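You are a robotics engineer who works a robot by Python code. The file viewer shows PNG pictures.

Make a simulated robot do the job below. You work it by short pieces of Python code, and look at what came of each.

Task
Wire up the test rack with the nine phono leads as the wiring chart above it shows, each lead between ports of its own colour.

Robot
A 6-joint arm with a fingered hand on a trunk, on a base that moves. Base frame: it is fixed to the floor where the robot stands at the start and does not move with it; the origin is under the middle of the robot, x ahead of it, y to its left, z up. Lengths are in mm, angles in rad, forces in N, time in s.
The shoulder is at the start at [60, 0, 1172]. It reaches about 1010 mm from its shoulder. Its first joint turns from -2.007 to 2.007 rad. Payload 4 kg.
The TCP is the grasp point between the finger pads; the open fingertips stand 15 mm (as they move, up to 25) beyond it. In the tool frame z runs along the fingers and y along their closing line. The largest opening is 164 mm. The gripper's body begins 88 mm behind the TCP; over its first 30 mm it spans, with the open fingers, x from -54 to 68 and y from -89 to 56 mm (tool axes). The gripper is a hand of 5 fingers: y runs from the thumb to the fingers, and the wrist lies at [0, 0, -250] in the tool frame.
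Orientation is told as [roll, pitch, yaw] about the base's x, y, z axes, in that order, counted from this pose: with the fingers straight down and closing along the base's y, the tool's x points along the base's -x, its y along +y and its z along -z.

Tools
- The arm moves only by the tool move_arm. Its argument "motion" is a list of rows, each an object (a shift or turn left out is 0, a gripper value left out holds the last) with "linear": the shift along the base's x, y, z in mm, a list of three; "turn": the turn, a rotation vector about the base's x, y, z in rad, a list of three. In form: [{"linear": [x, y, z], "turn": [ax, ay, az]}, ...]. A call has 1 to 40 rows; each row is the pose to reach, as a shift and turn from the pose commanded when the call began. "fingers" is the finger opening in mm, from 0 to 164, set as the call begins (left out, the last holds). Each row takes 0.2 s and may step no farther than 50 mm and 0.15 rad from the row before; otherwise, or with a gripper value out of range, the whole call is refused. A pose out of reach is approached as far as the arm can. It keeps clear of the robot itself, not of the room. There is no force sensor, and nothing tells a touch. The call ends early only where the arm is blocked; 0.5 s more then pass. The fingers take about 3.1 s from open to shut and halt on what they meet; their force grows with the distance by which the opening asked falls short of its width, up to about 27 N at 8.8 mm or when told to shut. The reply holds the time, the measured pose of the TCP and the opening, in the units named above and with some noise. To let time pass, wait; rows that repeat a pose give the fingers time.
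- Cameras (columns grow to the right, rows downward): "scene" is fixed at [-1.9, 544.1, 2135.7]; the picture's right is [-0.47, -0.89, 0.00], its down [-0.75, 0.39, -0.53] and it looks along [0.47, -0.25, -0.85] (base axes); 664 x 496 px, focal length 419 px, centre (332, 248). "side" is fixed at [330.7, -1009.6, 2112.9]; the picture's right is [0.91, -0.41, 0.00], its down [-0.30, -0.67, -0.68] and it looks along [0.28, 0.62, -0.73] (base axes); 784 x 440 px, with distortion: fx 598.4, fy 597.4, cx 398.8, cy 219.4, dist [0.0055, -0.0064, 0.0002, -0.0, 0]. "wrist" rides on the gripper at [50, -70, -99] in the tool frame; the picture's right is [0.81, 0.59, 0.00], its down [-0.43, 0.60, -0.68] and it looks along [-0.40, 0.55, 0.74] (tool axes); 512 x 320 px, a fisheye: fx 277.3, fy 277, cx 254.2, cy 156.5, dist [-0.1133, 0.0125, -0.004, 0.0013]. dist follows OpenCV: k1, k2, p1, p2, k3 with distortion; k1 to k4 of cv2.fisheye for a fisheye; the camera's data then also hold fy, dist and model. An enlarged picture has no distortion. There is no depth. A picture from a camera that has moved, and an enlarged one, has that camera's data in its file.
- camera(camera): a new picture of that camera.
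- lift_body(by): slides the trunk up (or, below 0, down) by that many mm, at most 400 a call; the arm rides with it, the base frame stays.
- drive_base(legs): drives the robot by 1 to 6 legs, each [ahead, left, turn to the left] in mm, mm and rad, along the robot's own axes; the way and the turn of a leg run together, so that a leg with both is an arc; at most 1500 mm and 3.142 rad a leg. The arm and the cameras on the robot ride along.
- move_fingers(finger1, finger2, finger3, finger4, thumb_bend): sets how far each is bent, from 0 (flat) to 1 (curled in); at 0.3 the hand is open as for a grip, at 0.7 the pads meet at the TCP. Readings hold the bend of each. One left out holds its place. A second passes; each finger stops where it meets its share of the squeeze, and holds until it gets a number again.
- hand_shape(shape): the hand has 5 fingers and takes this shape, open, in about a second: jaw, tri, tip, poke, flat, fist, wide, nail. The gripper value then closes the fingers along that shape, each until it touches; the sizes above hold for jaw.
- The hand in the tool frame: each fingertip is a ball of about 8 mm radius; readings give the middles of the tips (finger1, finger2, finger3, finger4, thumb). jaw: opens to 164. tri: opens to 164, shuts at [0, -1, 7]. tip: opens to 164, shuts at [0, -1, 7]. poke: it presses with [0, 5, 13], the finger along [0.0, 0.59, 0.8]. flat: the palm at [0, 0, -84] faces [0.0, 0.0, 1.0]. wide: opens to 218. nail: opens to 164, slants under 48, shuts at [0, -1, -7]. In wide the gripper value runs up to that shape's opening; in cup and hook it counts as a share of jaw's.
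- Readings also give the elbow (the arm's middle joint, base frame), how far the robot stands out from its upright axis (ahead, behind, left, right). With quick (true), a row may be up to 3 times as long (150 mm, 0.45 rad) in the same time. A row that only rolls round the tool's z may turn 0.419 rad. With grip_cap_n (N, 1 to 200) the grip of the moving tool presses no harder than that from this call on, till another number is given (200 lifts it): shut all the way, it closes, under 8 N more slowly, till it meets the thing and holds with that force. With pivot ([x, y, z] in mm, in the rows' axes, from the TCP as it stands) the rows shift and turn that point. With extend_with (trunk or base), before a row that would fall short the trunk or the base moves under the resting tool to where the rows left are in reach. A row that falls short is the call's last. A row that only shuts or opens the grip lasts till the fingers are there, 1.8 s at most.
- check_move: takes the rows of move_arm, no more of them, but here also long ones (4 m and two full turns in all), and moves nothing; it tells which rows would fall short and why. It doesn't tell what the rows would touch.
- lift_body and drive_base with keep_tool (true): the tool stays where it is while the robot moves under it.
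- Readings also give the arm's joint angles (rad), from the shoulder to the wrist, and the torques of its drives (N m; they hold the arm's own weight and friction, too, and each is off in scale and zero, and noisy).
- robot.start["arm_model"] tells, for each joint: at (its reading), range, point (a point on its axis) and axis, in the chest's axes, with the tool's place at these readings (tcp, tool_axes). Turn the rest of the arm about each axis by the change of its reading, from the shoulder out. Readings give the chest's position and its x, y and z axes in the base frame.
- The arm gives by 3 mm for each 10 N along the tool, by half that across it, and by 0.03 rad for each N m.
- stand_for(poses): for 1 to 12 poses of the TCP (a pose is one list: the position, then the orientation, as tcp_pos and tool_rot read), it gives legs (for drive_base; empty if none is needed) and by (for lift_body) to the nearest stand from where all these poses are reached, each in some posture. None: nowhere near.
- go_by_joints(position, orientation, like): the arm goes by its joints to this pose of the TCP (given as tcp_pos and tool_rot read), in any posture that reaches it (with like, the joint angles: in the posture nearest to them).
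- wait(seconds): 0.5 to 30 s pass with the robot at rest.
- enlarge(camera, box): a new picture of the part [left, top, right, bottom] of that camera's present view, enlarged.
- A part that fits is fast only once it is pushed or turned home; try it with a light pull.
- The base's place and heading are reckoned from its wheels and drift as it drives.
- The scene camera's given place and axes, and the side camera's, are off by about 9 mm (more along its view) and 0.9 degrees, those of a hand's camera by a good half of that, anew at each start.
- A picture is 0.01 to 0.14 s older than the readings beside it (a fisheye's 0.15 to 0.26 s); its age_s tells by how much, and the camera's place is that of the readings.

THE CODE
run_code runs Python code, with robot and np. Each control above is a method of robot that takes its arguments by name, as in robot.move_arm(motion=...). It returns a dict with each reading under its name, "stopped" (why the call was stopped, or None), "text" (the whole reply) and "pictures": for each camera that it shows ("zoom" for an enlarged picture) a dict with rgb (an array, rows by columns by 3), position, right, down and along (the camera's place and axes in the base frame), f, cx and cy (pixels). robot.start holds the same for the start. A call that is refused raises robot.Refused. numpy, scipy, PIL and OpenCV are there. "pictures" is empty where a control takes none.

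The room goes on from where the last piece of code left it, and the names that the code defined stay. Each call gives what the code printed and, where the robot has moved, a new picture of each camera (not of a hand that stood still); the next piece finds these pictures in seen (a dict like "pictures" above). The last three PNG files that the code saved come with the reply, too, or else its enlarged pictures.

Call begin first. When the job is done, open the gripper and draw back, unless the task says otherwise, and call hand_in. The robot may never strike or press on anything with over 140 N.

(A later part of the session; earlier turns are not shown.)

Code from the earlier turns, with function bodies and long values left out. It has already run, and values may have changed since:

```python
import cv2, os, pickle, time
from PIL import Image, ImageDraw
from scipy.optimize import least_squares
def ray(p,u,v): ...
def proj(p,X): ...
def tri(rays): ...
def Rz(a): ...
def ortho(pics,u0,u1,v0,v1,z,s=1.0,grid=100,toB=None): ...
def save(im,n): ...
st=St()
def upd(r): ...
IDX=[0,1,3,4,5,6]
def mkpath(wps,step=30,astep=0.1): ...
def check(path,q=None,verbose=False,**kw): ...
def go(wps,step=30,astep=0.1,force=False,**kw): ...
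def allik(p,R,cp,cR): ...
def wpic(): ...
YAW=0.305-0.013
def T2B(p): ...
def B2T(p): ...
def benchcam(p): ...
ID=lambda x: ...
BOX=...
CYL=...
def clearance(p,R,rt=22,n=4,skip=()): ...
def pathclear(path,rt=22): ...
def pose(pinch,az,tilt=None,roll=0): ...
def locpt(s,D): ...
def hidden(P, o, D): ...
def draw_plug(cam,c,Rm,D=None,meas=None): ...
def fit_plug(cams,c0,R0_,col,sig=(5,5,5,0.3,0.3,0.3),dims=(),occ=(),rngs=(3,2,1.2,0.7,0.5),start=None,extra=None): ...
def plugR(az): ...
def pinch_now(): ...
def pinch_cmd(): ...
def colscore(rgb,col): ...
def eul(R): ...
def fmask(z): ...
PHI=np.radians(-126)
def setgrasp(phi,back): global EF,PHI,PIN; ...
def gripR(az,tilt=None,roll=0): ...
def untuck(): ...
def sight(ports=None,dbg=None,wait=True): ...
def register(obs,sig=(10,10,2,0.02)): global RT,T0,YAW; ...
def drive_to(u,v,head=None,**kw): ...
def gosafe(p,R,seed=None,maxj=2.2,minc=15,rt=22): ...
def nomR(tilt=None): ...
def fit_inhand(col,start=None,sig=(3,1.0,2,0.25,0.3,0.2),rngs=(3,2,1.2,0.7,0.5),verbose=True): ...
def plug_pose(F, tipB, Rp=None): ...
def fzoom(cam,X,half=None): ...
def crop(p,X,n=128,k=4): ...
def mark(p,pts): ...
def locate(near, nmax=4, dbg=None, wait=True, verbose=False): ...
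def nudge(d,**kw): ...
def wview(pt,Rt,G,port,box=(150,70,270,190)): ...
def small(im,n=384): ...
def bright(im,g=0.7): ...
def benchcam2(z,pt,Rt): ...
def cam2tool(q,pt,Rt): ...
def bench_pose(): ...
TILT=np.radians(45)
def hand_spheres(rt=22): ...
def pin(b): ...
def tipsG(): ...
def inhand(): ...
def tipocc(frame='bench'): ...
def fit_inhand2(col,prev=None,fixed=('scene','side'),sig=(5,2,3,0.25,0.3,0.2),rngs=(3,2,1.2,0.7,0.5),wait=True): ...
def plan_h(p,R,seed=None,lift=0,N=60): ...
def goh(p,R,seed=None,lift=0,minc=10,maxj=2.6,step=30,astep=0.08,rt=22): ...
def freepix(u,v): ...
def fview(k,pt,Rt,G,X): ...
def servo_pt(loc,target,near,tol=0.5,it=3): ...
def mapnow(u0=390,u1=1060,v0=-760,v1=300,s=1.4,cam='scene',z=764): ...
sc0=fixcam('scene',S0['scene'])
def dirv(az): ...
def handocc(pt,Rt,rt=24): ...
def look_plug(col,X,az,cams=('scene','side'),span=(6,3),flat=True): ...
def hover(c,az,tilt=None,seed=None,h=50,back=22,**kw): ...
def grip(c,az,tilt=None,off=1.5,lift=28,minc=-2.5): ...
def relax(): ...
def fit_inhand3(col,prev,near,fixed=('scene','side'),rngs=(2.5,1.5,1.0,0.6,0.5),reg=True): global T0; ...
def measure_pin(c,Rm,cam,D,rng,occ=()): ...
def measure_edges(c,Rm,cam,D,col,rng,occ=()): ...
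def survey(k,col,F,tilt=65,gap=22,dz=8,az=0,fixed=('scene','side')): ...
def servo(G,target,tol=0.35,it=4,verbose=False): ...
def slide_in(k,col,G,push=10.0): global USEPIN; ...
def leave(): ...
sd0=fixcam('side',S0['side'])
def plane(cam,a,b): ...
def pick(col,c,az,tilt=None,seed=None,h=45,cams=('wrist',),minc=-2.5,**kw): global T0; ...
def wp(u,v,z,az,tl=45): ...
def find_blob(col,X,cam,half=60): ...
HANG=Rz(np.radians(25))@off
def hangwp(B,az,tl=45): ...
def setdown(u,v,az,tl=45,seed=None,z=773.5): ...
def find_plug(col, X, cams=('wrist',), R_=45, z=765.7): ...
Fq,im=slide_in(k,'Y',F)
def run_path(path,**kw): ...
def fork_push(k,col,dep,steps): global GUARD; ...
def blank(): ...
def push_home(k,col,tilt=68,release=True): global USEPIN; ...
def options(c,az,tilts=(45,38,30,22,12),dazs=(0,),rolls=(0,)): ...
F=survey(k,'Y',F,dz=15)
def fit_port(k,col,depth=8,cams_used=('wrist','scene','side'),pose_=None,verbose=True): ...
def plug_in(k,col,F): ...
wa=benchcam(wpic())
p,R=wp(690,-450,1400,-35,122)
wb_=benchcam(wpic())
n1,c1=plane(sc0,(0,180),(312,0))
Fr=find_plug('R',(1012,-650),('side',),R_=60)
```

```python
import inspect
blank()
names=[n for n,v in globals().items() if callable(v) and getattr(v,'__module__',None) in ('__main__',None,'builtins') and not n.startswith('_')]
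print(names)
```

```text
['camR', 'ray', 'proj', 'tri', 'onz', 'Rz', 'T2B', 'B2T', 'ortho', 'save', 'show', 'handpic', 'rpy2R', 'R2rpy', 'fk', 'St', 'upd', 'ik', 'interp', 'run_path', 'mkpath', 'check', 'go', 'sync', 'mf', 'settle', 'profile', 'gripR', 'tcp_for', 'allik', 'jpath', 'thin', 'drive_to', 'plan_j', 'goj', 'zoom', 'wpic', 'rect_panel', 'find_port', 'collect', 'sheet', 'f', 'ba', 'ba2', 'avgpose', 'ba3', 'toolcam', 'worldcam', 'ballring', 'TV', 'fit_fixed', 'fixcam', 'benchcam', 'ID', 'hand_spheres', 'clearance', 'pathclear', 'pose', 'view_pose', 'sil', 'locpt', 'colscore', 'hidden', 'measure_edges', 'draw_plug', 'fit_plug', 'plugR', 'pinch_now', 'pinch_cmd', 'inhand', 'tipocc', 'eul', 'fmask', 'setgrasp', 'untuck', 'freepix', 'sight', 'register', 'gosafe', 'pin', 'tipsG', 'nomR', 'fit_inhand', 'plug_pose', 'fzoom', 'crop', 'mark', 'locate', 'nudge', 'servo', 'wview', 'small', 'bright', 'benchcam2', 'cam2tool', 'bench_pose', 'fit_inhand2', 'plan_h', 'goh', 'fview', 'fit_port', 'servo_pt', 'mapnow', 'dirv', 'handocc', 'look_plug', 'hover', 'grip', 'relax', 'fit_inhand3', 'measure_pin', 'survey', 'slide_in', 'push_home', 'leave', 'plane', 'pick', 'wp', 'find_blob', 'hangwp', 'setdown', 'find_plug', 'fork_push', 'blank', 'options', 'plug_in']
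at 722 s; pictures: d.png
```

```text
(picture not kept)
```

```python
blank()
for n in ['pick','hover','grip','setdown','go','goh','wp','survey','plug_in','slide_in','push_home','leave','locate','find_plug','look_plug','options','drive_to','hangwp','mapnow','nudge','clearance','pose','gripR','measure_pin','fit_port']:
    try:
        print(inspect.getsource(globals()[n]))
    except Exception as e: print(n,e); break
m=mapnow()
print(type(m))
```

```text
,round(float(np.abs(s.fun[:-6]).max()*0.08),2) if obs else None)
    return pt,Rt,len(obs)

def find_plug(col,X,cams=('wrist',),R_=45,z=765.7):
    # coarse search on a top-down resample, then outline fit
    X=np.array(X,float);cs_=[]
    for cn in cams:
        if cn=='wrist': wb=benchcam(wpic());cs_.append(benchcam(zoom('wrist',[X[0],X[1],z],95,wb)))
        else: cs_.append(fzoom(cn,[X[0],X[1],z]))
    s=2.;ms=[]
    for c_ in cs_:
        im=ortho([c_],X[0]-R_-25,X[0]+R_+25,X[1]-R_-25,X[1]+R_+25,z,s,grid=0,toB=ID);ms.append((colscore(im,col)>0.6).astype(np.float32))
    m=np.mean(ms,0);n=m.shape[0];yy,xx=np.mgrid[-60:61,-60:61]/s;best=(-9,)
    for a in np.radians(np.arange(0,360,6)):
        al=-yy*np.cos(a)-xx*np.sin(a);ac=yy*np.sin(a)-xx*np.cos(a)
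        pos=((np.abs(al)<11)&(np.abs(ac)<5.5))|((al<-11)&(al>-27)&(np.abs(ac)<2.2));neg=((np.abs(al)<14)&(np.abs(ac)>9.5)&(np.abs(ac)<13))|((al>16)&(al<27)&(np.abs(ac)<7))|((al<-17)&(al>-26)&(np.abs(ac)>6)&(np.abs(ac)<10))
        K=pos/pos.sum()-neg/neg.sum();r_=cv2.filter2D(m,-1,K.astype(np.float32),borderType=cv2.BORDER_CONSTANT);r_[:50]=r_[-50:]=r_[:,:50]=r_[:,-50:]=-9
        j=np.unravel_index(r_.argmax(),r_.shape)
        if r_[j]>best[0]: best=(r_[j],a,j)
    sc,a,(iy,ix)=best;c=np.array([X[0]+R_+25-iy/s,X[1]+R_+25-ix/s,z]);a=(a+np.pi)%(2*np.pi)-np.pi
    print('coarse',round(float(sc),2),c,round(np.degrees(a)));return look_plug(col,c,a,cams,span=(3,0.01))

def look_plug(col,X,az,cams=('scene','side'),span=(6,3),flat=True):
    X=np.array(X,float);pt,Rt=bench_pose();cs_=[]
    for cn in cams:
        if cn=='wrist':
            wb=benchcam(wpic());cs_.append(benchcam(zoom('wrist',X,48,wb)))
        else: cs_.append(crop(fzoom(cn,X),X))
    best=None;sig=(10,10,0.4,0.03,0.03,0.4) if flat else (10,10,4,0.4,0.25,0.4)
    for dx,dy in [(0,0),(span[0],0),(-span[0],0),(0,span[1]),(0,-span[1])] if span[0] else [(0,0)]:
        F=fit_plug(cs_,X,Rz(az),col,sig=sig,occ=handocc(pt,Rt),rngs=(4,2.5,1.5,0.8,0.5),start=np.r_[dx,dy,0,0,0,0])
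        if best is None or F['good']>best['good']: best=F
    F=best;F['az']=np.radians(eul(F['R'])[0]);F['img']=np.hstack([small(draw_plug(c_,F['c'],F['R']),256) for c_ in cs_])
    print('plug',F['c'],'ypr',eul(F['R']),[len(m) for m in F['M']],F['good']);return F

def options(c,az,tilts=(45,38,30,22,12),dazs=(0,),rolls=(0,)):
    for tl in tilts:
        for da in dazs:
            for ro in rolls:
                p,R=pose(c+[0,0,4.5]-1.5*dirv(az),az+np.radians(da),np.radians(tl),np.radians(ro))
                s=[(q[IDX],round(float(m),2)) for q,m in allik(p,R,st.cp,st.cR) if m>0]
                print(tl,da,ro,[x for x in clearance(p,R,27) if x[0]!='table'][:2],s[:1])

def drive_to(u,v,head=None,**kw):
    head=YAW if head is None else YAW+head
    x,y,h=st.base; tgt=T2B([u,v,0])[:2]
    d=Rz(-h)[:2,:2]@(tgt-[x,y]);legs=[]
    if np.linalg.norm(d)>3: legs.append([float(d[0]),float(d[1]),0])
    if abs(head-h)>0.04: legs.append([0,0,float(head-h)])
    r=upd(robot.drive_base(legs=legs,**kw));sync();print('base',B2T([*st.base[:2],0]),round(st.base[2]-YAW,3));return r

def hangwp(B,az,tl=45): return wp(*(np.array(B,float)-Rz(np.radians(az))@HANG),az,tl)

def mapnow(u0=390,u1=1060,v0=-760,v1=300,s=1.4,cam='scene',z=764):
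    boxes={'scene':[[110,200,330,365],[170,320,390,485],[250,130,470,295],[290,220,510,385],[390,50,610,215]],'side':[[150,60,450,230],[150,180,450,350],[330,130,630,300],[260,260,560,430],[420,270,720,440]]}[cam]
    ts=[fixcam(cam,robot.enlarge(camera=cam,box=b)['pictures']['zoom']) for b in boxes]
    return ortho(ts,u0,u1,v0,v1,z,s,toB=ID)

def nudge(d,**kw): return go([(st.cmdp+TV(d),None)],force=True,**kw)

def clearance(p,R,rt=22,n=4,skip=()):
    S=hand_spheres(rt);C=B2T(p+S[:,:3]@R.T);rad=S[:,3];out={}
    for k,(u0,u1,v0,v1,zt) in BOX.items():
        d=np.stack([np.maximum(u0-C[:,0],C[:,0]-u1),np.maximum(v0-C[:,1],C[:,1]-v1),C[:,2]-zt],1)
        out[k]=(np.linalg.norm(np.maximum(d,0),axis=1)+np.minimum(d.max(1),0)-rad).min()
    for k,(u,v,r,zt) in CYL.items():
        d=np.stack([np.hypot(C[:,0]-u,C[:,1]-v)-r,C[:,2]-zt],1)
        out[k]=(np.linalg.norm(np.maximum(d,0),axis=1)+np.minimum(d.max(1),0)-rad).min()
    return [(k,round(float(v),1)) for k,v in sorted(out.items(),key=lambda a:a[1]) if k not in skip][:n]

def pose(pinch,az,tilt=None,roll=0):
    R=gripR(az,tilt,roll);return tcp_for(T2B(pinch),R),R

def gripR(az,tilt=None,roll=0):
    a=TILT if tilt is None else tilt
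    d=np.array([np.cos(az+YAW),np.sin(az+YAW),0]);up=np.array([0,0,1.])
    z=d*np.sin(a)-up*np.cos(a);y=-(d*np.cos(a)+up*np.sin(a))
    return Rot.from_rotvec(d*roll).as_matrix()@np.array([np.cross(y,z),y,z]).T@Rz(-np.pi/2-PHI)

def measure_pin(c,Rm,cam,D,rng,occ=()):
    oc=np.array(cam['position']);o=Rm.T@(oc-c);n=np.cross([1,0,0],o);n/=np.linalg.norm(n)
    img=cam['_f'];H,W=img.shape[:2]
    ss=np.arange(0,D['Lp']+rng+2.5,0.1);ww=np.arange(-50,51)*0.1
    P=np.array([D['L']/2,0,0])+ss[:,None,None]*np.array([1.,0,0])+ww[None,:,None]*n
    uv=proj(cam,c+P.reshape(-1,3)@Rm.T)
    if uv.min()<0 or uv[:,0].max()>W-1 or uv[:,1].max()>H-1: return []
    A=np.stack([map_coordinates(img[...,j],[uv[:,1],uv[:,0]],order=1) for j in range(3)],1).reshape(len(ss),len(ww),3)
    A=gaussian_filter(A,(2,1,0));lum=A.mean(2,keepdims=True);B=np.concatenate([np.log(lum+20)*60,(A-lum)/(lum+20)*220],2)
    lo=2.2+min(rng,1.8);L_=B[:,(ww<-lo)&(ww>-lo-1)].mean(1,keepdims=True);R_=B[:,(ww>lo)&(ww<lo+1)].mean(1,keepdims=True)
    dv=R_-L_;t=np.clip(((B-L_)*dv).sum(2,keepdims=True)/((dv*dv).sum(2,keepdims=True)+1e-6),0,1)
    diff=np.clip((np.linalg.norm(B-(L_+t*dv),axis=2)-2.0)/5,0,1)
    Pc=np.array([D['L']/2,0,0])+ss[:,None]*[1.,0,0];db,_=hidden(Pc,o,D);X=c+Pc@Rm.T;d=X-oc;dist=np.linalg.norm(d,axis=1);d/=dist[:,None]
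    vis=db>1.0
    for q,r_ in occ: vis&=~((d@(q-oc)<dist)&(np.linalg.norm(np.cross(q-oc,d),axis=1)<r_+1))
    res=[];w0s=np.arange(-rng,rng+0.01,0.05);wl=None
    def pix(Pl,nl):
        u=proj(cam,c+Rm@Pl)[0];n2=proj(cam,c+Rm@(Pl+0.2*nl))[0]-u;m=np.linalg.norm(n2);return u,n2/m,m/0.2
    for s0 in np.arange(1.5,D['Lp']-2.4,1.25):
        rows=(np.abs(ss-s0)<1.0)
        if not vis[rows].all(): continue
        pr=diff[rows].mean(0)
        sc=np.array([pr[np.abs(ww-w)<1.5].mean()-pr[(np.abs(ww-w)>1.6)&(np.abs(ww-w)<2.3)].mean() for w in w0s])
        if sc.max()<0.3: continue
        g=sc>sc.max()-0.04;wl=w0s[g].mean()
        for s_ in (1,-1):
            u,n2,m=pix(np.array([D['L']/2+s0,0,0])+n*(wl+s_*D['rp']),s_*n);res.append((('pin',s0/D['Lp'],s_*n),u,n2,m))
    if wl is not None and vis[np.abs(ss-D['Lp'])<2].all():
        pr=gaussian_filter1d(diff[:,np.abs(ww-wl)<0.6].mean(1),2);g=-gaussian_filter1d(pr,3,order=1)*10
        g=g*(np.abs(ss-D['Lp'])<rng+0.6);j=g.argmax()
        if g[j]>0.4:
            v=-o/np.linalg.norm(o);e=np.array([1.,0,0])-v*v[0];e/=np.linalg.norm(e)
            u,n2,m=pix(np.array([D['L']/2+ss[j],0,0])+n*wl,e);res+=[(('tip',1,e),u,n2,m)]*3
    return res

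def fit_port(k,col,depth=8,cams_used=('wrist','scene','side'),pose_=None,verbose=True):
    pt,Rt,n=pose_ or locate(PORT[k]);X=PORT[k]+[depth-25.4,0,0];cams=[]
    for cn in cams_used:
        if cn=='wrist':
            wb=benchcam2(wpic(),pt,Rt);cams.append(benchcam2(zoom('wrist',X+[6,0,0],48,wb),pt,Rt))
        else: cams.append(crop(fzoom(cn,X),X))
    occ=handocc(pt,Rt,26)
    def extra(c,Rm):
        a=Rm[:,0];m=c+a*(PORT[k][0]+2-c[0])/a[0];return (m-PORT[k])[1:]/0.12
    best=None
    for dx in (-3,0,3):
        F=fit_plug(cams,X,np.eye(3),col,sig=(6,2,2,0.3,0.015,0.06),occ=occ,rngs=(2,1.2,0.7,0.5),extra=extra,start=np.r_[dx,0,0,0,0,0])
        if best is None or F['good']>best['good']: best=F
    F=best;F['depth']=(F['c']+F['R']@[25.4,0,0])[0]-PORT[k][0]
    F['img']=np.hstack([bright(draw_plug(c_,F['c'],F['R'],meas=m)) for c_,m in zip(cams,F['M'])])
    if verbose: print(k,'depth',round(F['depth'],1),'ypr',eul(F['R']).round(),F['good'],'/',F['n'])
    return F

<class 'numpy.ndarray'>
at 722 s; pictures: d.png
```

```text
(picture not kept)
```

```python
Image.fromarray(m.astype(np.uint8)).save('d.png')
```

```text
at 722 s; pictures: d.png
```

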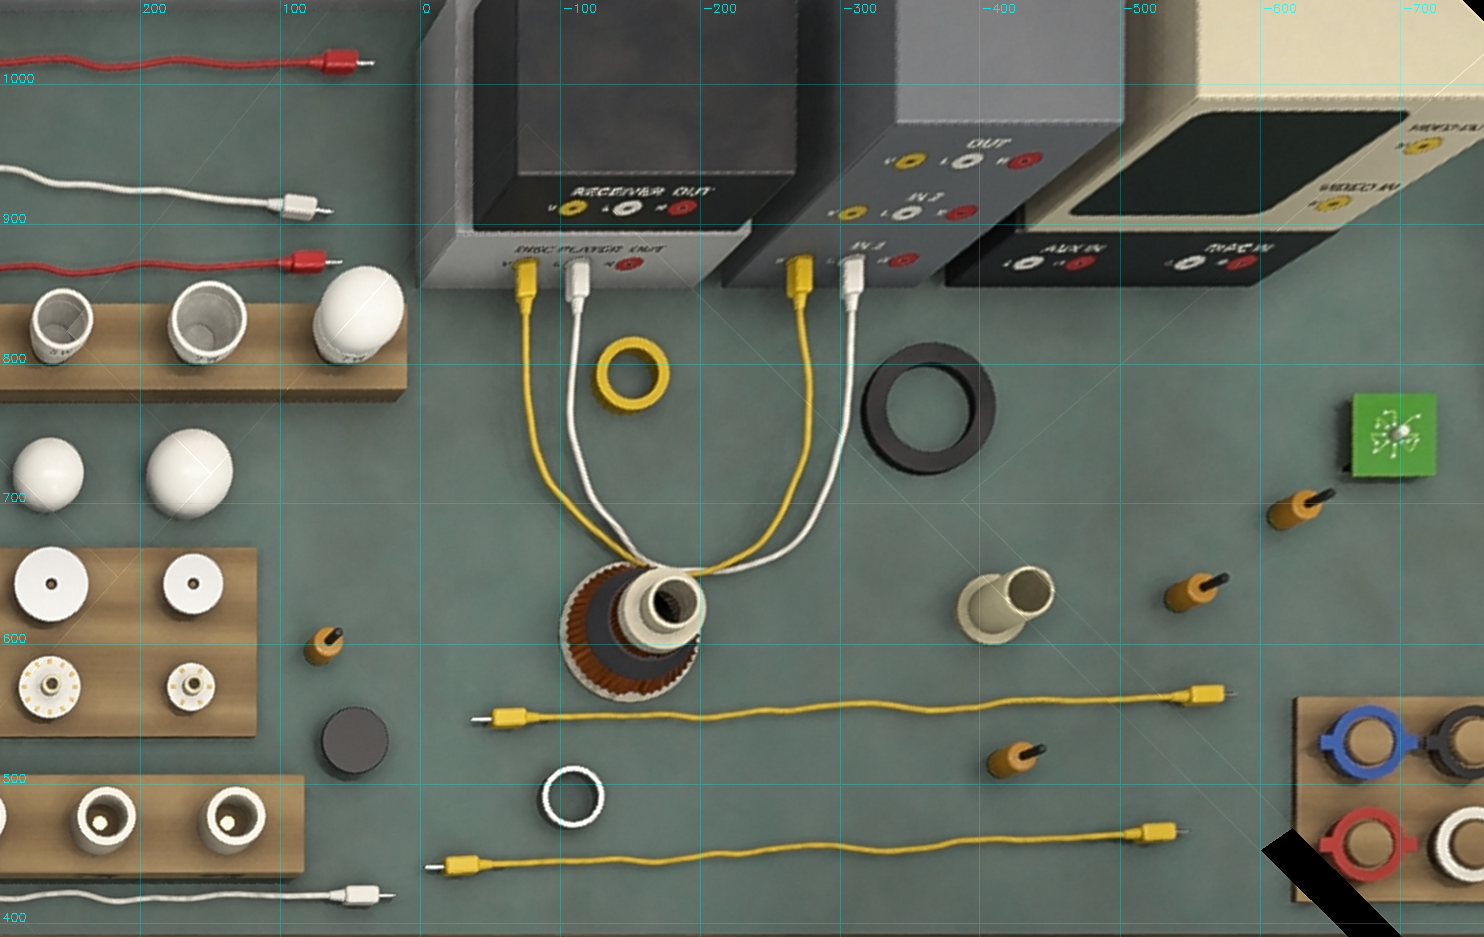

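```python
blank()
```

```text
at 722 s; pictures: d.png
```

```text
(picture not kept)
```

```python
blank()
print(BOX);print(CYL);print(HANG,TILT,PHI)
am=robot.start['arm_model'];print([ (j['range']) for j in am['joints']] if 'joints' in am else am)
c=np.array([871.6,81.5,765.7]);az=np.radians(-88)
for tl in (45,38,30,22,12):
    for da in (0,-8,-16):
        p,R=pose(c+[0,0,4.5]-1.5*dirv(az),az+np.radians(da),np.radians(tl))
        print(tl,da,[x for x in clearance(p,R,27) if x[0]!='table'][:3])
```

```text
{'disc': (855, 1030, -195, -2, 895), 'sel': (855, 1030, -356, -214, 960), 'mon': (855, 1040, -595, -375, 975), 'wall': (1058, 1300, -2000, 2000, 2500), 'lwall': (0, 1300, 630, 900, 2500), 'cupboard': (772, 836, 10, 516, 782), 'discboard': (532, 666, 115, 516, 775), 'sockboard': (432, 503, 84, 466, 782), 'ringboard': (415, 560, -925, -622, 785), 'green': (718, 778, -724, -664, 785), 'tube': (490, 700, -1250, -950, 900), 'signfoot': (765, 957, -1180, -766, 765), 'sign': (757, 900, -1180, -766, 1030), 'table': (392, 1060, -1250, 635, 760.0)}
{'yokeB': (609, -150, 51, 775), 'yokeM': (609, -150, 42, 795), 'yokeT': (609, -150, 26, 817), 'sleeve': (626, -403, 17, 808), 'sleeveB': (626, -403, 26, 766), 'pot1': (515, -417, 13, 802), 'pot2': (633, -545, 13, 802), 'pot3': (692, -618, 13, 802), 'pot4': (596, 70, 13, 802), 'cap': (528, 48, 24, 772), 'ringW': (489, -108, 23, 772), 'ringY': (790, -148, 27, 771), 'ringB': (767, -361, 48, 770), 'bulb': (808, 60, 32, 855), 'cup2': (808, 163, 28, 822), 'cup3': (808, 262, 24, 822), 'cup4': (808, 363, 30, 822), 'cup5': (808, 460, 25, 822), 'd1': (716, 170, 32, 800), 'd2': (716, 268, 26, 795), 'd3': (716, 366, 29, 798), 'd4': (716, 465, 24, 792), 's1': (468, 138, 22, 815), 's2': (468, 228, 22, 815), 's3': (468, 317, 22, 815), 's4':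 (468, 407, 22, 815)}
[ -56.1   -21.19 -458.82] 0.7853981633974483 -1.5707963267948966
{'at': [0.62238, -0.08657, 0.0, 2.05844, -0.00017, 1.16972, -2.19301], 'range': [[-1.95477, 1.95477], [-0.31416, 2.70526], [0.0, 0.0], [0.03491, 2.56563], [-2.86234, 2.86234], [-1.41372, 1.41372], [-3.00197, 3.00197]], 'point': [[59.5, -0.3, -99.6], [59.4, -0.3, 0.4], [52.0, 5.0, 105.8], [66.0, -5.3, 355.2], [175.2, -83.6, 340.6], [380.8, -231.1, 233.3], [380.9, -231.0, 163.3]], 'axis': [[0.0005, 0.0003, -1.0], [0.5829, 0.8125, 0.0005], [0.0, 0.0, 0.0], [0.5829, 0.8125, 0.0005], [0.7482, -0.5366, -0.3903], [0.5829, 0.8125, 0.0004], [0.0003, 0.0003, -1.0]], 'slides': [False, False, False, False, False, False, False], 'tcp': [380.9, -231.0, -16.7], 'tool_axes': [[-1.0, 0.0001, -0.0003], [0.0001, 1.0, 0.0003], [0.0003, 0.0003, -1.0]]}
45 0 [('cup2', -6.2), ('cupboard', -5.2), ('bulb', 3.3)]
45 -8 [('cupboard', 0.4), ('cup2', 3.5), ('bulb', 8.3)]
45 -16 [('cupboard', 7.6), ('cup2', 11.5), ('bulb', 13.5)]
38 0 [('cup2', -4.4), ('cupboard', -3.1), ('bulb', -1.7)]
38 -8 [('cupboard', 1.9), ('bulb', 2.6), ('cup2', 3.9)]
38 -16 [('bulb', 7.3), ('cupboard', 7.9), ('cup2', 12.0)]
30 0 [('bulb', -6.6), ('cupboard', -1.3), ('cup2', 2.6)]
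30 -8 [('bulb', -3.5), ('cupboard', 2.9), ('cup2', 6.6)]
30 -16 [('bulb', 0.3), ('cupboard', 7.6), ('cup2', 12.6)]
22 0 [('bulb', -10.9), ('cupboard', 0.7), ('cup2', 7.6)]
22 -8 [('bulb', -8.9), ('cupboard', 4.1), ('cup2', 9.9)]
22 -16 [('bulb', -6.3), ('cupboard', 8.1), ('cup2', 14.2)]
12 0 [('bulb', -15.9), ('cupboard', 1.8), ('cup2', 16.3)]
12 -8 [('bulb', -15.9), ('cupboard', 4.5), ('cup2', 16.1)]
12 -16 [('bulb', -14.1), ('cupboard', 7.7), ('cup2', 17.5)]
at 722 s; pictures: d.png
```

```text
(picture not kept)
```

```python
blank()
def chest_at(u,v,dz=0,head=0):
    cp=T2B([u,v,0]);cp[2]=st.cp[2]+dz
    off=st.cp-np.array([*st.base[:2],st.cp[2]])
    Rr=Rz(YAW+head-st.base[2])
    return cp+Rr@off,Rr@st.cR
def reach(poses,u,v,dz=0,head=0):
    cp,cR=chest_at(u,v,dz,head);out=[]
    for p,R in poses:
        s=sorted(allik(p,R,cp,cR),key=lambda a:-a[1])
        out.append([(q[IDX].round(2).tolist(),round(float(m),2)) for q,m in s if m>-0.1][:2])
    return out
print(st.cp,st.base,B2T(st.cp), {k:v for k,v in st.r.items() if 'stand' in k or 'ahead' in k or 'out' in k})
P1=pose(c+[0,0,4.5],az-np.radians(12),np.radians(45))
for u in (110,150,190,230):
    for v in (100,180,250):
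        for dz in (-100,0):
            print(u,v,dz,reach([P1],u,v,dz))
print(st.r['text'])
```

```text
[ 202.4 -483.2 1171.8] [ 200.9 -487.1    0.3] [  54.63 -519.4  1171.75] {'stands out': [659.0, 334.0, 320.0, 319.0]}
110 100 -100 [[]]
110 100 0 [[]]
110 180 -100 [[([-0.09, 1.35, 0.68, 2.38, -1.42, 2.08], -0.01), ([-0.09, 1.35, 0.68, -0.76, 1.42, -1.06], -0.01)]]
110 180 0 [[([-0.09, 1.72, 0.23, -0.75, 1.48, -1.12], -0.06), ([-0.09, 1.73, 0.23, 2.39, -1.48, 2.02], -0.06)]]
110 250 -100 [[([0.01, 1.34, 0.71, 2.35, -1.35, 2.03], 0.07), ([0.01, 1.34, 0.71, -0.8, 1.35, -1.11], 0.07)]]
110 250 0 [[([0.01, 1.65, 0.38, -0.79, 1.36, -1.13], 0.05), ([0.01, 1.65, 0.38, 2.35, -1.37, 2.01], 0.05)]]
150 100 -100 [[([-0.21, 1.23, 0.93, 2.41, -1.4, 2.24], 0.01), ([-0.21, 1.23, 0.93, -0.73, 1.4, -0.9], 0.01)]]
150 100 0 [[([-0.21, 1.46, 0.74, 2.41, -1.36, 2.27], 0.05), ([-0.21, 1.46, 0.74, -0.73, 1.36, -0.87], 0.05)]]
150 180 -100 [[([-0.1, 1.18, 1.01, 2.36, -1.31, 2.2], 0.11), ([-0.1, 1.18, 1.01, -0.78, 1.31, -0.94], 0.11)]]
150 180 0 [[([-0.1, 1.41, 0.84, 2.35, -1.26, 2.24], 0.15), ([-0.1, 1.41, 0.84, -0.8, 1.26, -0.9], 0.15)]]
150 250 -100 [[([0.01, 1.17, 1.03, 2.31, -1.24, 2.15], 0.17), ([0.01, 1.17, 1.03, -0.83, 1.24, -1.0], 0.17)]]
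150 250 0 [[([0.01, 1.4, 0.87, 2.3, -1.2, 2.2], 0.22), ([0.01, 1.4, 0.87, -0.84, 1.2, -0.95], 0.22)]]
190 100 -100 [[([-0.22, 1.1, 1.18, 2.4, -1.32, 2.33], 0.1), ([-0.22, 1.1, 1.17, -0.74, 1.32, -0.81], 0.1)]]
190 100 0 [[([-0.22, 1.32, 1.04, 2.39, -1.26, 2.38], 0.15), ([-0.22, 1.32, 1.03, -0.75, 1.26, -0.76], 0.15)]]
190 180 -100 [[([-0.1, 1.07, 1.24, 2.34, -1.23, 2.29], 0.19), ([-0.1, 1.07, 1.24, -0.81, 1.23, -0.85], 0.19)]]
190 180 0 [[([-0.1, 1.28, 1.11, 2.31, -1.17, 2.35], 0.24), ([-0.1, 1.28, 1.11, -0.83, 1.17, -0.79], 0.24)]]
190 250 -100 [[([0.01, 1.06, 1.26, 2.28, -1.16, 2.24], 0.25), ([0.01, 1.06, 1.26, -0.86, 1.16, -0.9], 0.25)]]
190 250 0 [[([0.01, 1.27, 1.13, 2.25, -1.11, 2.31], 0.3), ([0.01, 1.27, 1.13, -0.89, 1.11, -0.83], 0.3)]]
230 100 -100 [[([-0.24, 1.0, 1.37, 2.39, -1.25, 2.41], 0.16), ([-0.24, 1.0, 1.37, -0.75, 1.25, -0.73], 0.16)]]
230 100 0 [[([-0.24, 1.22, 1.25, 2.37, -1.18, 2.48], 0.23), ([-0.24, 1.22, 1.25, -0.78, 1.18, -0.66], 0.23)]]
230 180 -100 [[([-0.11, 0.97, 1.44, 2.31, -1.16, 2.37], 0.25), ([-0.11, 0.97, 1.44, -0.83, 1.16, -0.77], 0.25)]]
230 180 0 [[([-0.11, 1.19, 1.32, 2.28, -1.1, 2.45], 0.31), ([-0.11, 1.19, 1.32, -0.87, 1.1, -0.69], 0.31)]]
230 250 -100 [[([0.01, 0.96, 1.45, 2.25, -1.1, 2.32], 0.31), ([0.01, 0.96, 1.45, -0.9, 1.1, -0.82], 0.31)]]
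230 250 0 [[([0.01, 1.18, 1.33, 2.2, -1.04, 2.41], 0.37), ([0.01, 1.18, 1.33, -0.94, 1.04, -0.73], 0.37)]]
clock: 721.6
tcp_pos: [782.5, -232.6, 1356.3]
tool_rot: [-1.748, -0.001, 1.254]
gripper_width: 21.7
shape: fingers
bend: [0.94, 0.6, 0.6, 0.82, 1.0]
fingertips: [[-18.3, 3.6, -37.3], [15.6, 23.1, 7.0], [-17.4, 22.5, 6.5], [8.0, 4.4, -14.6], [0.0, 32.5, -51.6]]
joint angles: [-0.518, 0.098, 0.0, 2.101, -1.976, 1.337, -0.853]
joint torques: [0.16, -13.86, 0.44, -9.59, -0.94, 0.84, 0.03]
elbow: [310.2, -412.4, 1519.1]
trunk travel left (down, up): [-700.0, 290.0]
robot x, y, heading: [200.9, -487.1, 0.304]
stands out: [659.0, 334.0, 320.0, 319.0]
chest position: [202.4, -483.2, 1171.8]
chest axes: [[0.9544, 0.2987, -0.0009], [-0.2987, 0.9544, -0.0014], [0.0004, 0.0016, 1.0]]
at 722 s; pictures: d.png
```

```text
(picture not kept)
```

```python
blank()
r=drive_to(55,180);print(r['stopped'])
r=drive_to(165,180);print(r['stopped'],r['text'][:200])
print(B2T(st.p))
```

```text
base [ 58.22 176.63  -0.05] 0.012
None
base [163.09 178.72  -0.05] 0.022
None clock: 727.8
tcp_pos: [682.0, 477.2, 1355.3]
tool_rot: [-1.746, 0.0, 1.263]
gripper_width: 21.7
shape: fingers
bend: [0.94, 0.6, 0.6, 0.82, 1.0]
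fingertips: [[-18.3, 3.6, -37.3], [15.6, 23.1, 7.0], [-
[ 791.18  261.54 1355.25]
at 728 s; pictures: scene, wrist, side, d.png
```

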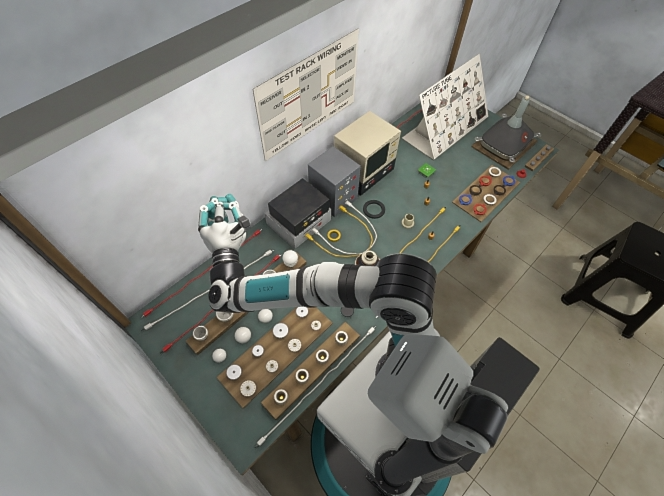

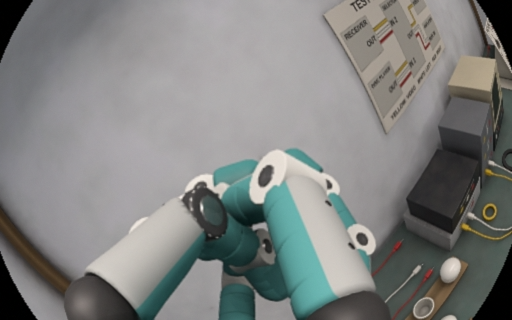

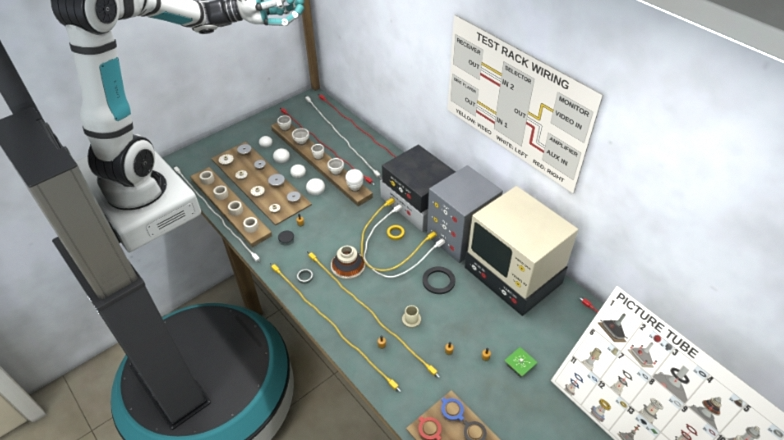

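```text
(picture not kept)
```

```python
blank()
r=goh(*wp(875,110,960,-100),seed=[-0.1,1.2,0,1.0,-0.8,1.25,-0.9])
print(st.q)
go([wp(875,105,850,-100)],step=25);upd(robot.wait(seconds=0.5))
F=look_plug('R',c,az,('wrist',),span=(5,3));save(F['img'],'d.png')
```

```text
Traceback (most recent call last):
  File "code106", line 3, in <module>
    r=goh(*wp(875,110,960,-100),seed=[-0.1,1.2,0,1.0,-0.8,1.25,-0.9])
  File "code64", line 21, in goh
    ps,qb=plan_h(p,R,seed,lift);assert np.abs(qb-st.q).max()<maxj,('big joint change',st.q,qb)
          ~~~~~~^^^^^^^^^^^^^^^
  File "code64", line 8, in plan_h
    qb,e,m=ik(p,R,seed); assert e<1e-3 and m>0.03,(qb,e,m)
                                ^^^^^^^^^^^^^^^^^
AssertionError: (array([-0.12,  1.01,  0.  ,  1.1 , -0.75,  1.39, -0.98]), np.float64(1.2827012851756244e-15), np.float64(0.020605616209612876))
at 728 s; pictures: d.png
```

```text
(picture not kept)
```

```python
blank()
r=goh(*wp(860,130,1000,-75),seed=[-0.1,1.2,0,1.0,-0.8,1.25,-0.9])
print(st.q)
go([wp(870,110,910,-92),wp(875,105,850,-100)],step=25);upd(robot.wait(seconds=0.5));print(st.q)
F=look_plug('R',c,az,('wrist',),span=(5,3));save(F['img'],'d.png')
```

```text
[-0.16  0.7   0.    1.53 -0.93  1.07 -1.1 ]
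[-0.11  1.2   0.    1.04 -0.78  1.3  -0.9 ]
plug [872.3   86.84 765.7 ] ypr [-88.91   0.36   0.45] [50] 47
at 735 s; pictures: scene, wrist, side, d.png
```

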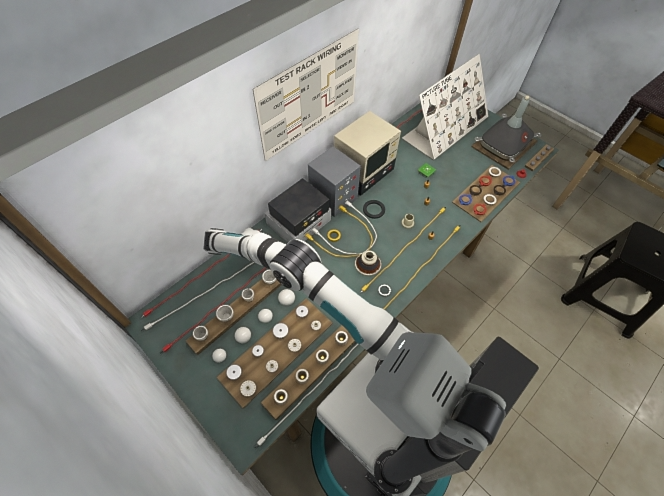

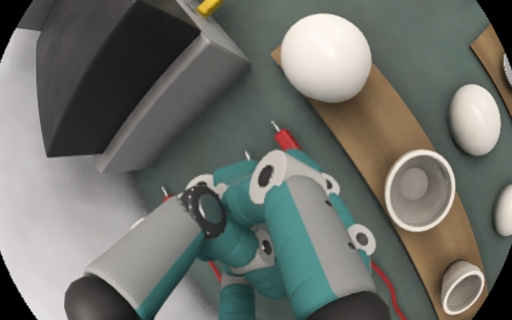

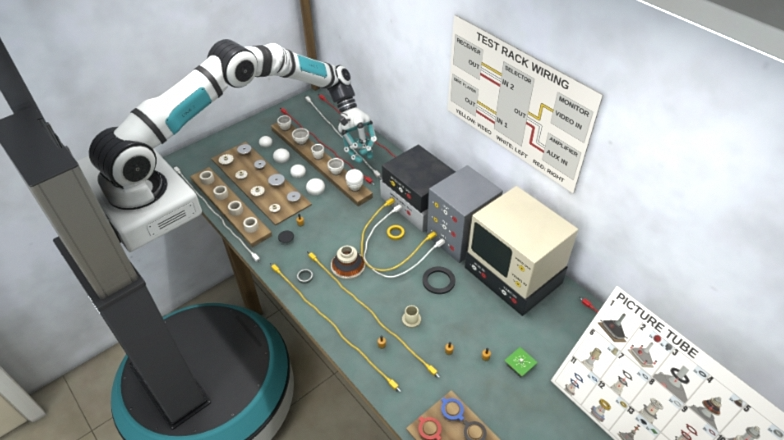

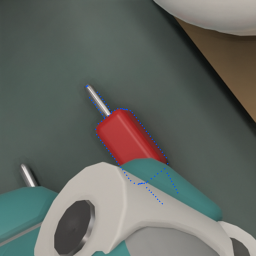

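```python
blank()
c=F['c'].copy();az=F['az'];ah=az-np.radians(11)
go([pose(c-24*dirv(ah)+[0,0,48],ah)],step=15);upd(robot.wait(seconds=0.5))
F=look_plug('R',c,az,('wrist',),span=(3,2));c=F['c'].copy();az=F['az']
print(clearance(*pose(c-1.5*dirv(ah)+[0,0,4.5],ah),26))
wb=benchcam(wpic())
im=ortho([wb],760,960,-20,220,782,3,toB=ID)
save(np.hstack([im,cv2.resize(F['img'],(600,600))]),'d.png')
```

```text
plug [872.39  87.03 765.62] ypr [-89.21  -0.05   0.93] [63] 47
[('table', -0.9), ('cupboard', 5.4), ('cup2', 7.5), ('bulb', 16.0)]
at 736 s; pictures: scene, wrist, side, d.png
```

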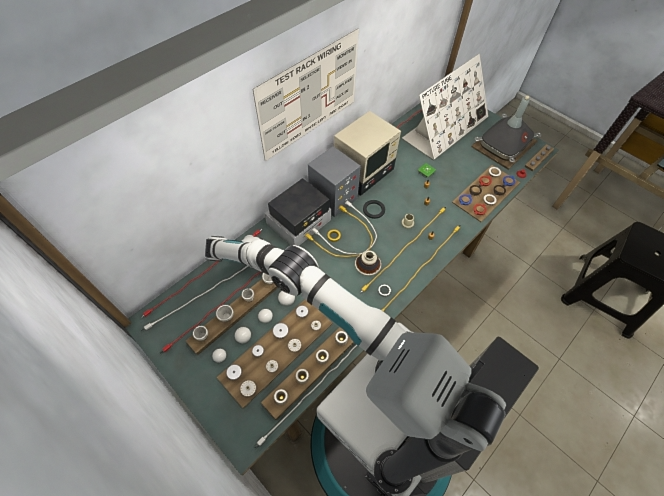

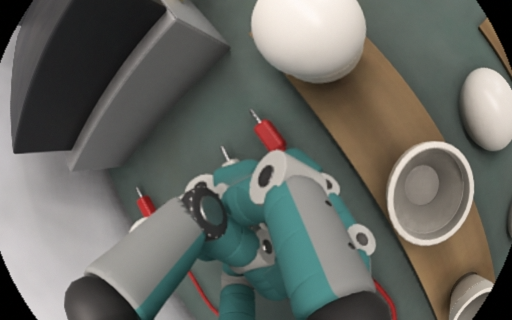

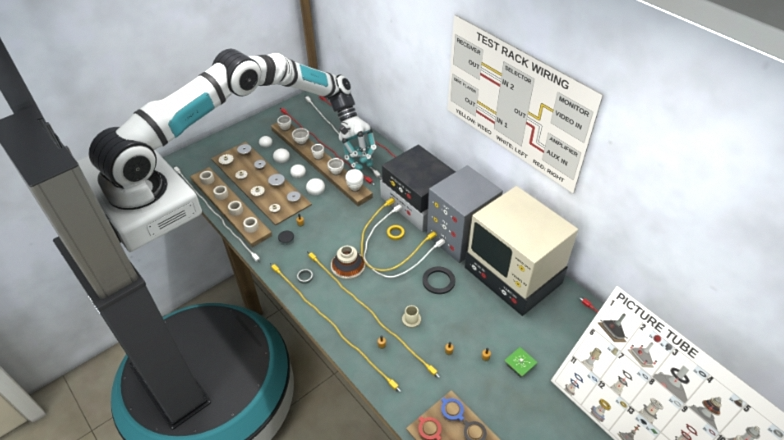

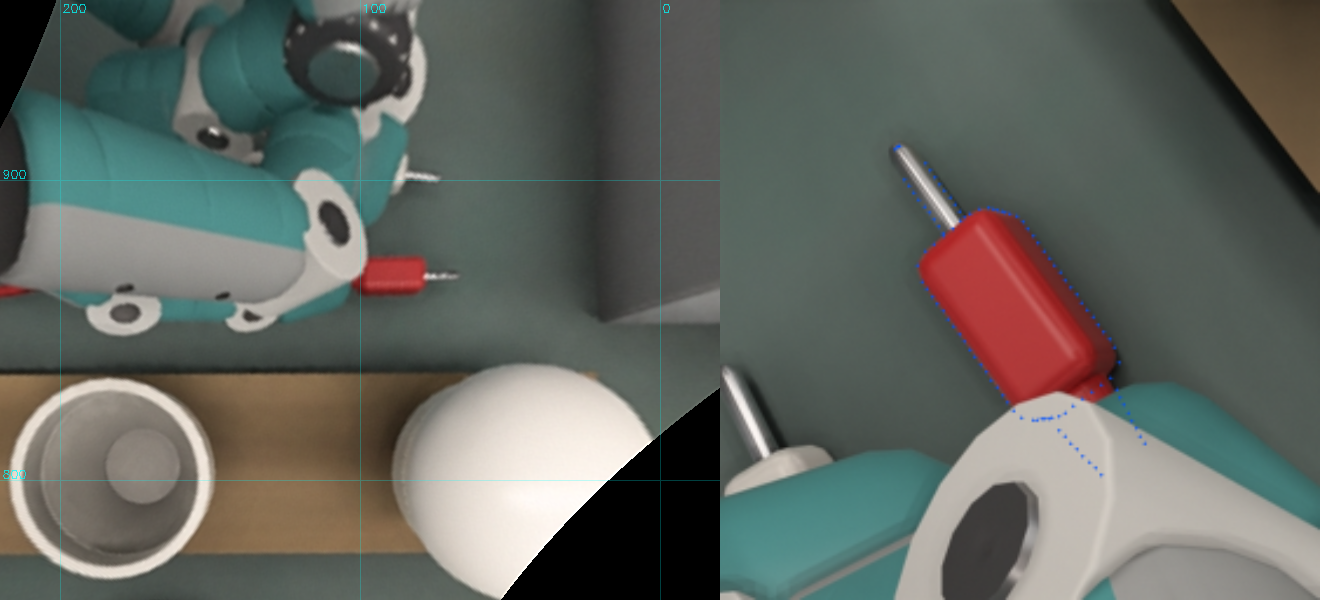

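```python
blank()
grip(c,ah)
F=fit_inhand2('R',None,fixed=());save(F['img'],'d.png')
```

```text
tips [-12.1 -12.4   9.6  11.  -11.9   7.3] -> [-12.1 -12.4   9.6  11.  -11.9   7.3] gap 23.2
 wrist only: tip [32.22 -1.66  0.44] [-0.31 -0.92  6.63] 34 34
in hand: centre-mid [ 2.02 -2.07 -2.73] tip [32.22 -1.66  0.44] yaw,pitch(down+),roll [-0.31 -0.92  6.63] n [34] 34
at 747 s; pictures: scene, wrist, side, d.png
```

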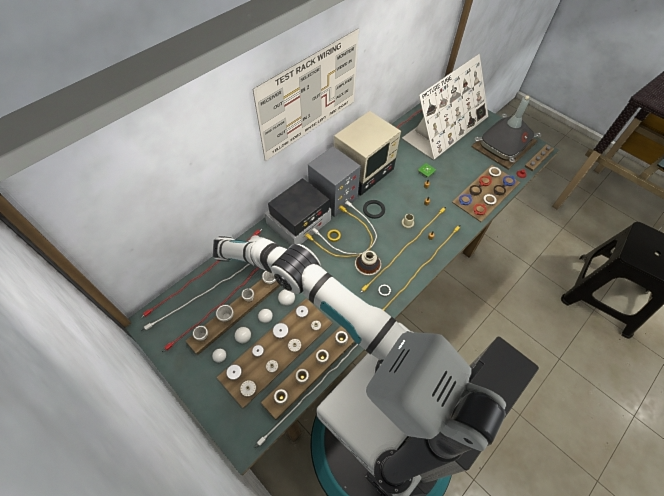

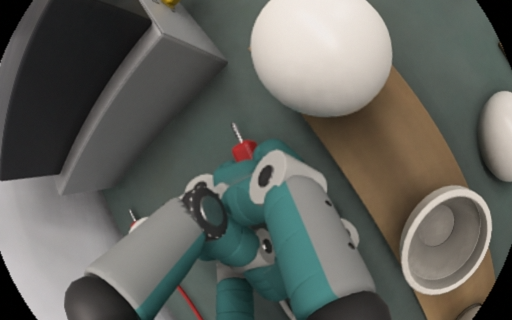

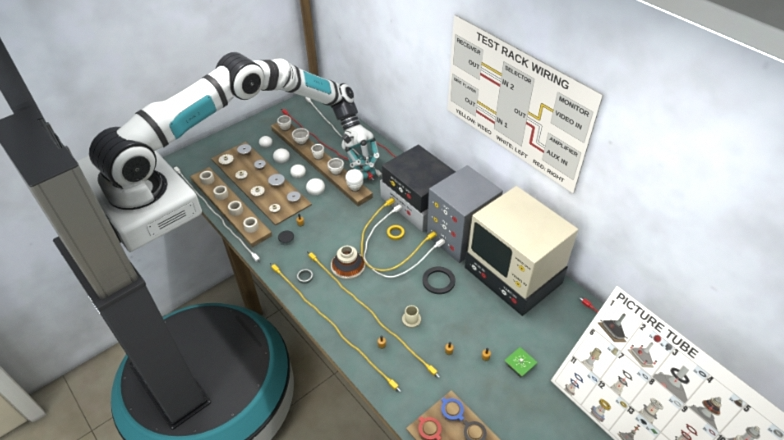

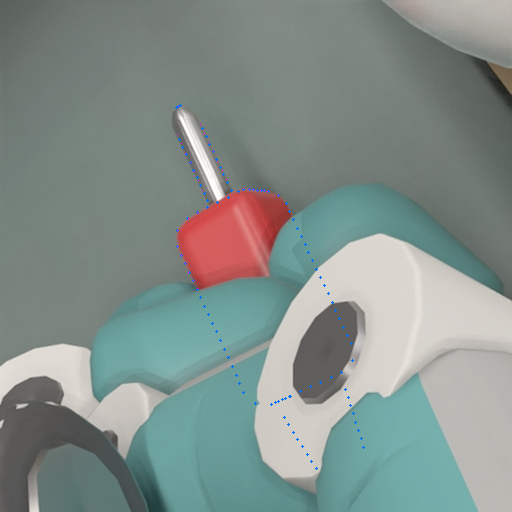

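```python
blank()
W=[wp(876,100,860,-95,45),wp(885,115,980,-80,48),wp(900,140,1120,-65,58),wp(915,170,1260,-50,68),wp(915,180,1330,-45,72),wp(915,180,1400,-45,75)]
print(check(mkpath(W)),pathclear(mkpath(W)[3:],18))
go(W[:3],step=20);print(tipsG(),st.q)
save(robot.enlarge(camera='side',box=[230,0,450,230])['pictures']['zoom']['rgb'],'d.png')
```

```text
(array([-0.29,  0.29,  0.  ,  1.42, -1.35,  1.08, -1.56]), np.float64(2.1460576080052457e-15), np.float64(0.18207304160297144), np.float64(0.06162768457315493)) [('bulb', 42.3), ('cup2', 68.3), ('disc', 94.1)]
[-12.1 -12.4   9.6  11.  -11.9   7.3] [-0.22  0.61  0.    1.48 -1.15  1.15 -1.2 ]
at 752 s; pictures: scene, wrist, side, d.png
```

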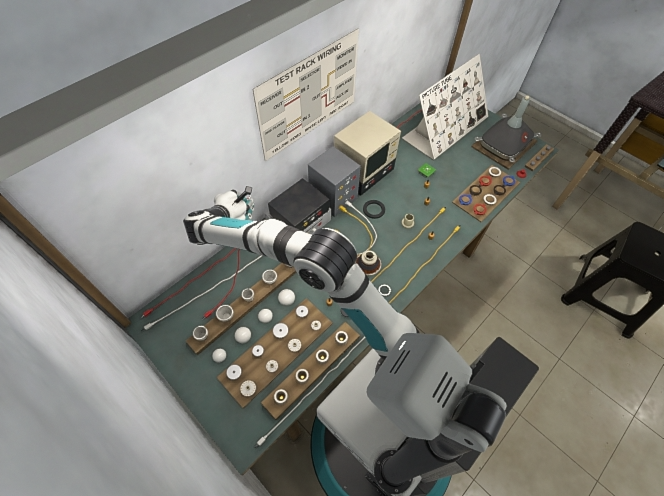

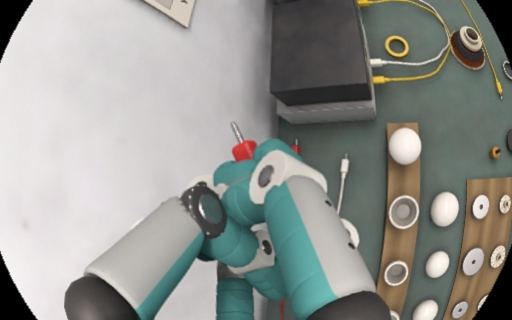

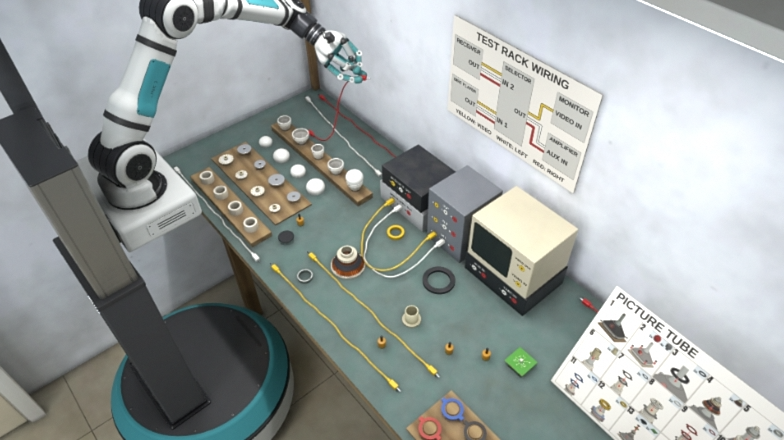

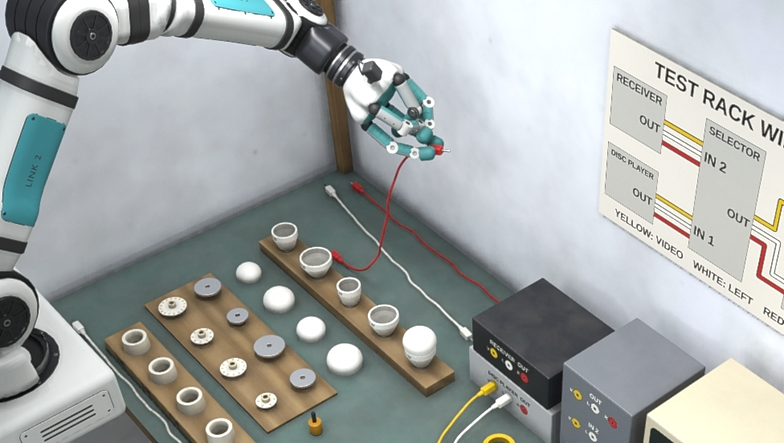

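```python
blank()
go(W[3:5],step=12);go(W[5:],step=15);upd(robot.wait(seconds=1.5));print(tipsG(),st.q,st.r['elbow'])
save(robot.enlarge(camera='side',box=[230,0,450,230])['pictures']['zoom']['rgb'],'d.png')
```

```text
[-12.1 -12.4   9.6  11.  -11.9   7.3] [-0.29  0.29  0.    1.41 -1.34  1.08 -1.56] [275.7, 317.5, 1498.7]
at 760 s; pictures: scene, wrist, side, d.png
```

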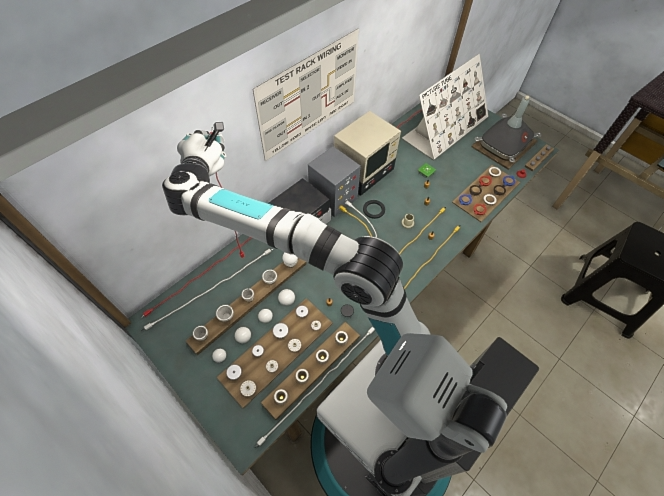

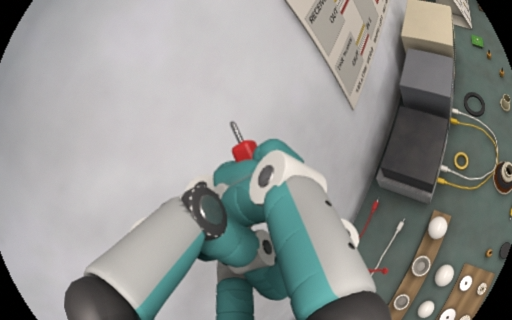

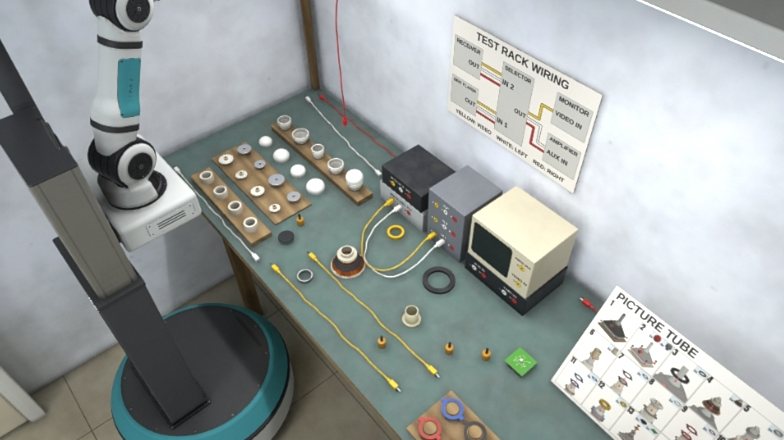

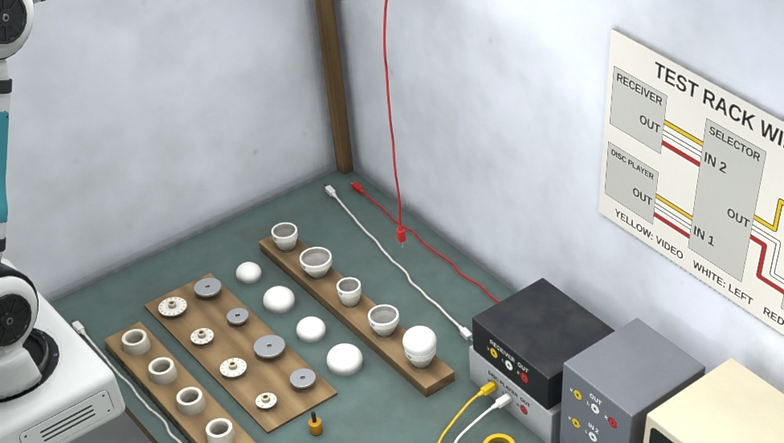

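```python
blank()
def hangpos(col,X,cams=('scene','side'),verbose=True):
    rays=[];ims=[]
    for cn in cams:
        c_=fzoom(cn,X);img=c_['rgb'];m=(colscore(img,col)>0.6).astype(np.float32)
        uv=proj(c_,np.array([X,X+[0,0,1.]]));d=np.linalg.norm(np.array(c_['position'])-X);ppm=c_['f']/d
        k=max(3,int(ppm*11))|1;r_=cv2.blur(m,(k,k));yy,xx=np.mgrid[:m.shape[0],:m.shape[1]]
        r_=r_*(np.hypot(xx-uv[0,0],yy-uv[0,1])<70*ppm)
        j=np.unravel_index(r_.argmax(),r_.shape);w=(r_>0.8*r_.max())&(np.hypot(xx-j[1],yy-j[0])<14*ppm)
        px=np.array([xx[w].mean(),yy[w].mean()]);rays.append((c_,px))
        im=np.ascontiguousarray(img).copy();cv2.circle(im,tuple(int(x) for x in px),int(ppm*16),(0,0,255),1);ims.append(cv2.resize(im,(int(im.shape[1]*300/im.shape[0]),300)))
    def f_(x): return np.concatenate([proj(c_,x)[0]-px for c_,px in rays])
    s=least_squares(f_,np.array(X,float))
    if verbose: print('hanging plug',s.x.round(1),'res',np.abs(s.fun).max().round(1))
    return s.x,np.hstack(ims)
for i in range(4):
    X,im=hangpos('R',np.array([880,200,930.]));upd(robot.wait(seconds=0.5))
save(im,'d.png')
```

```text
hanging plug [882.4 207.9 926.1] res 2.6
hanging plug [882.4 207.9 926.1] res 2.6
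hanging plug [882.4 207.9 926.1] res 2.6
hanging plug [882.4 207.9 926.2] res 2.6
at 762 s; pictures: scene, wrist, side, d.png
```

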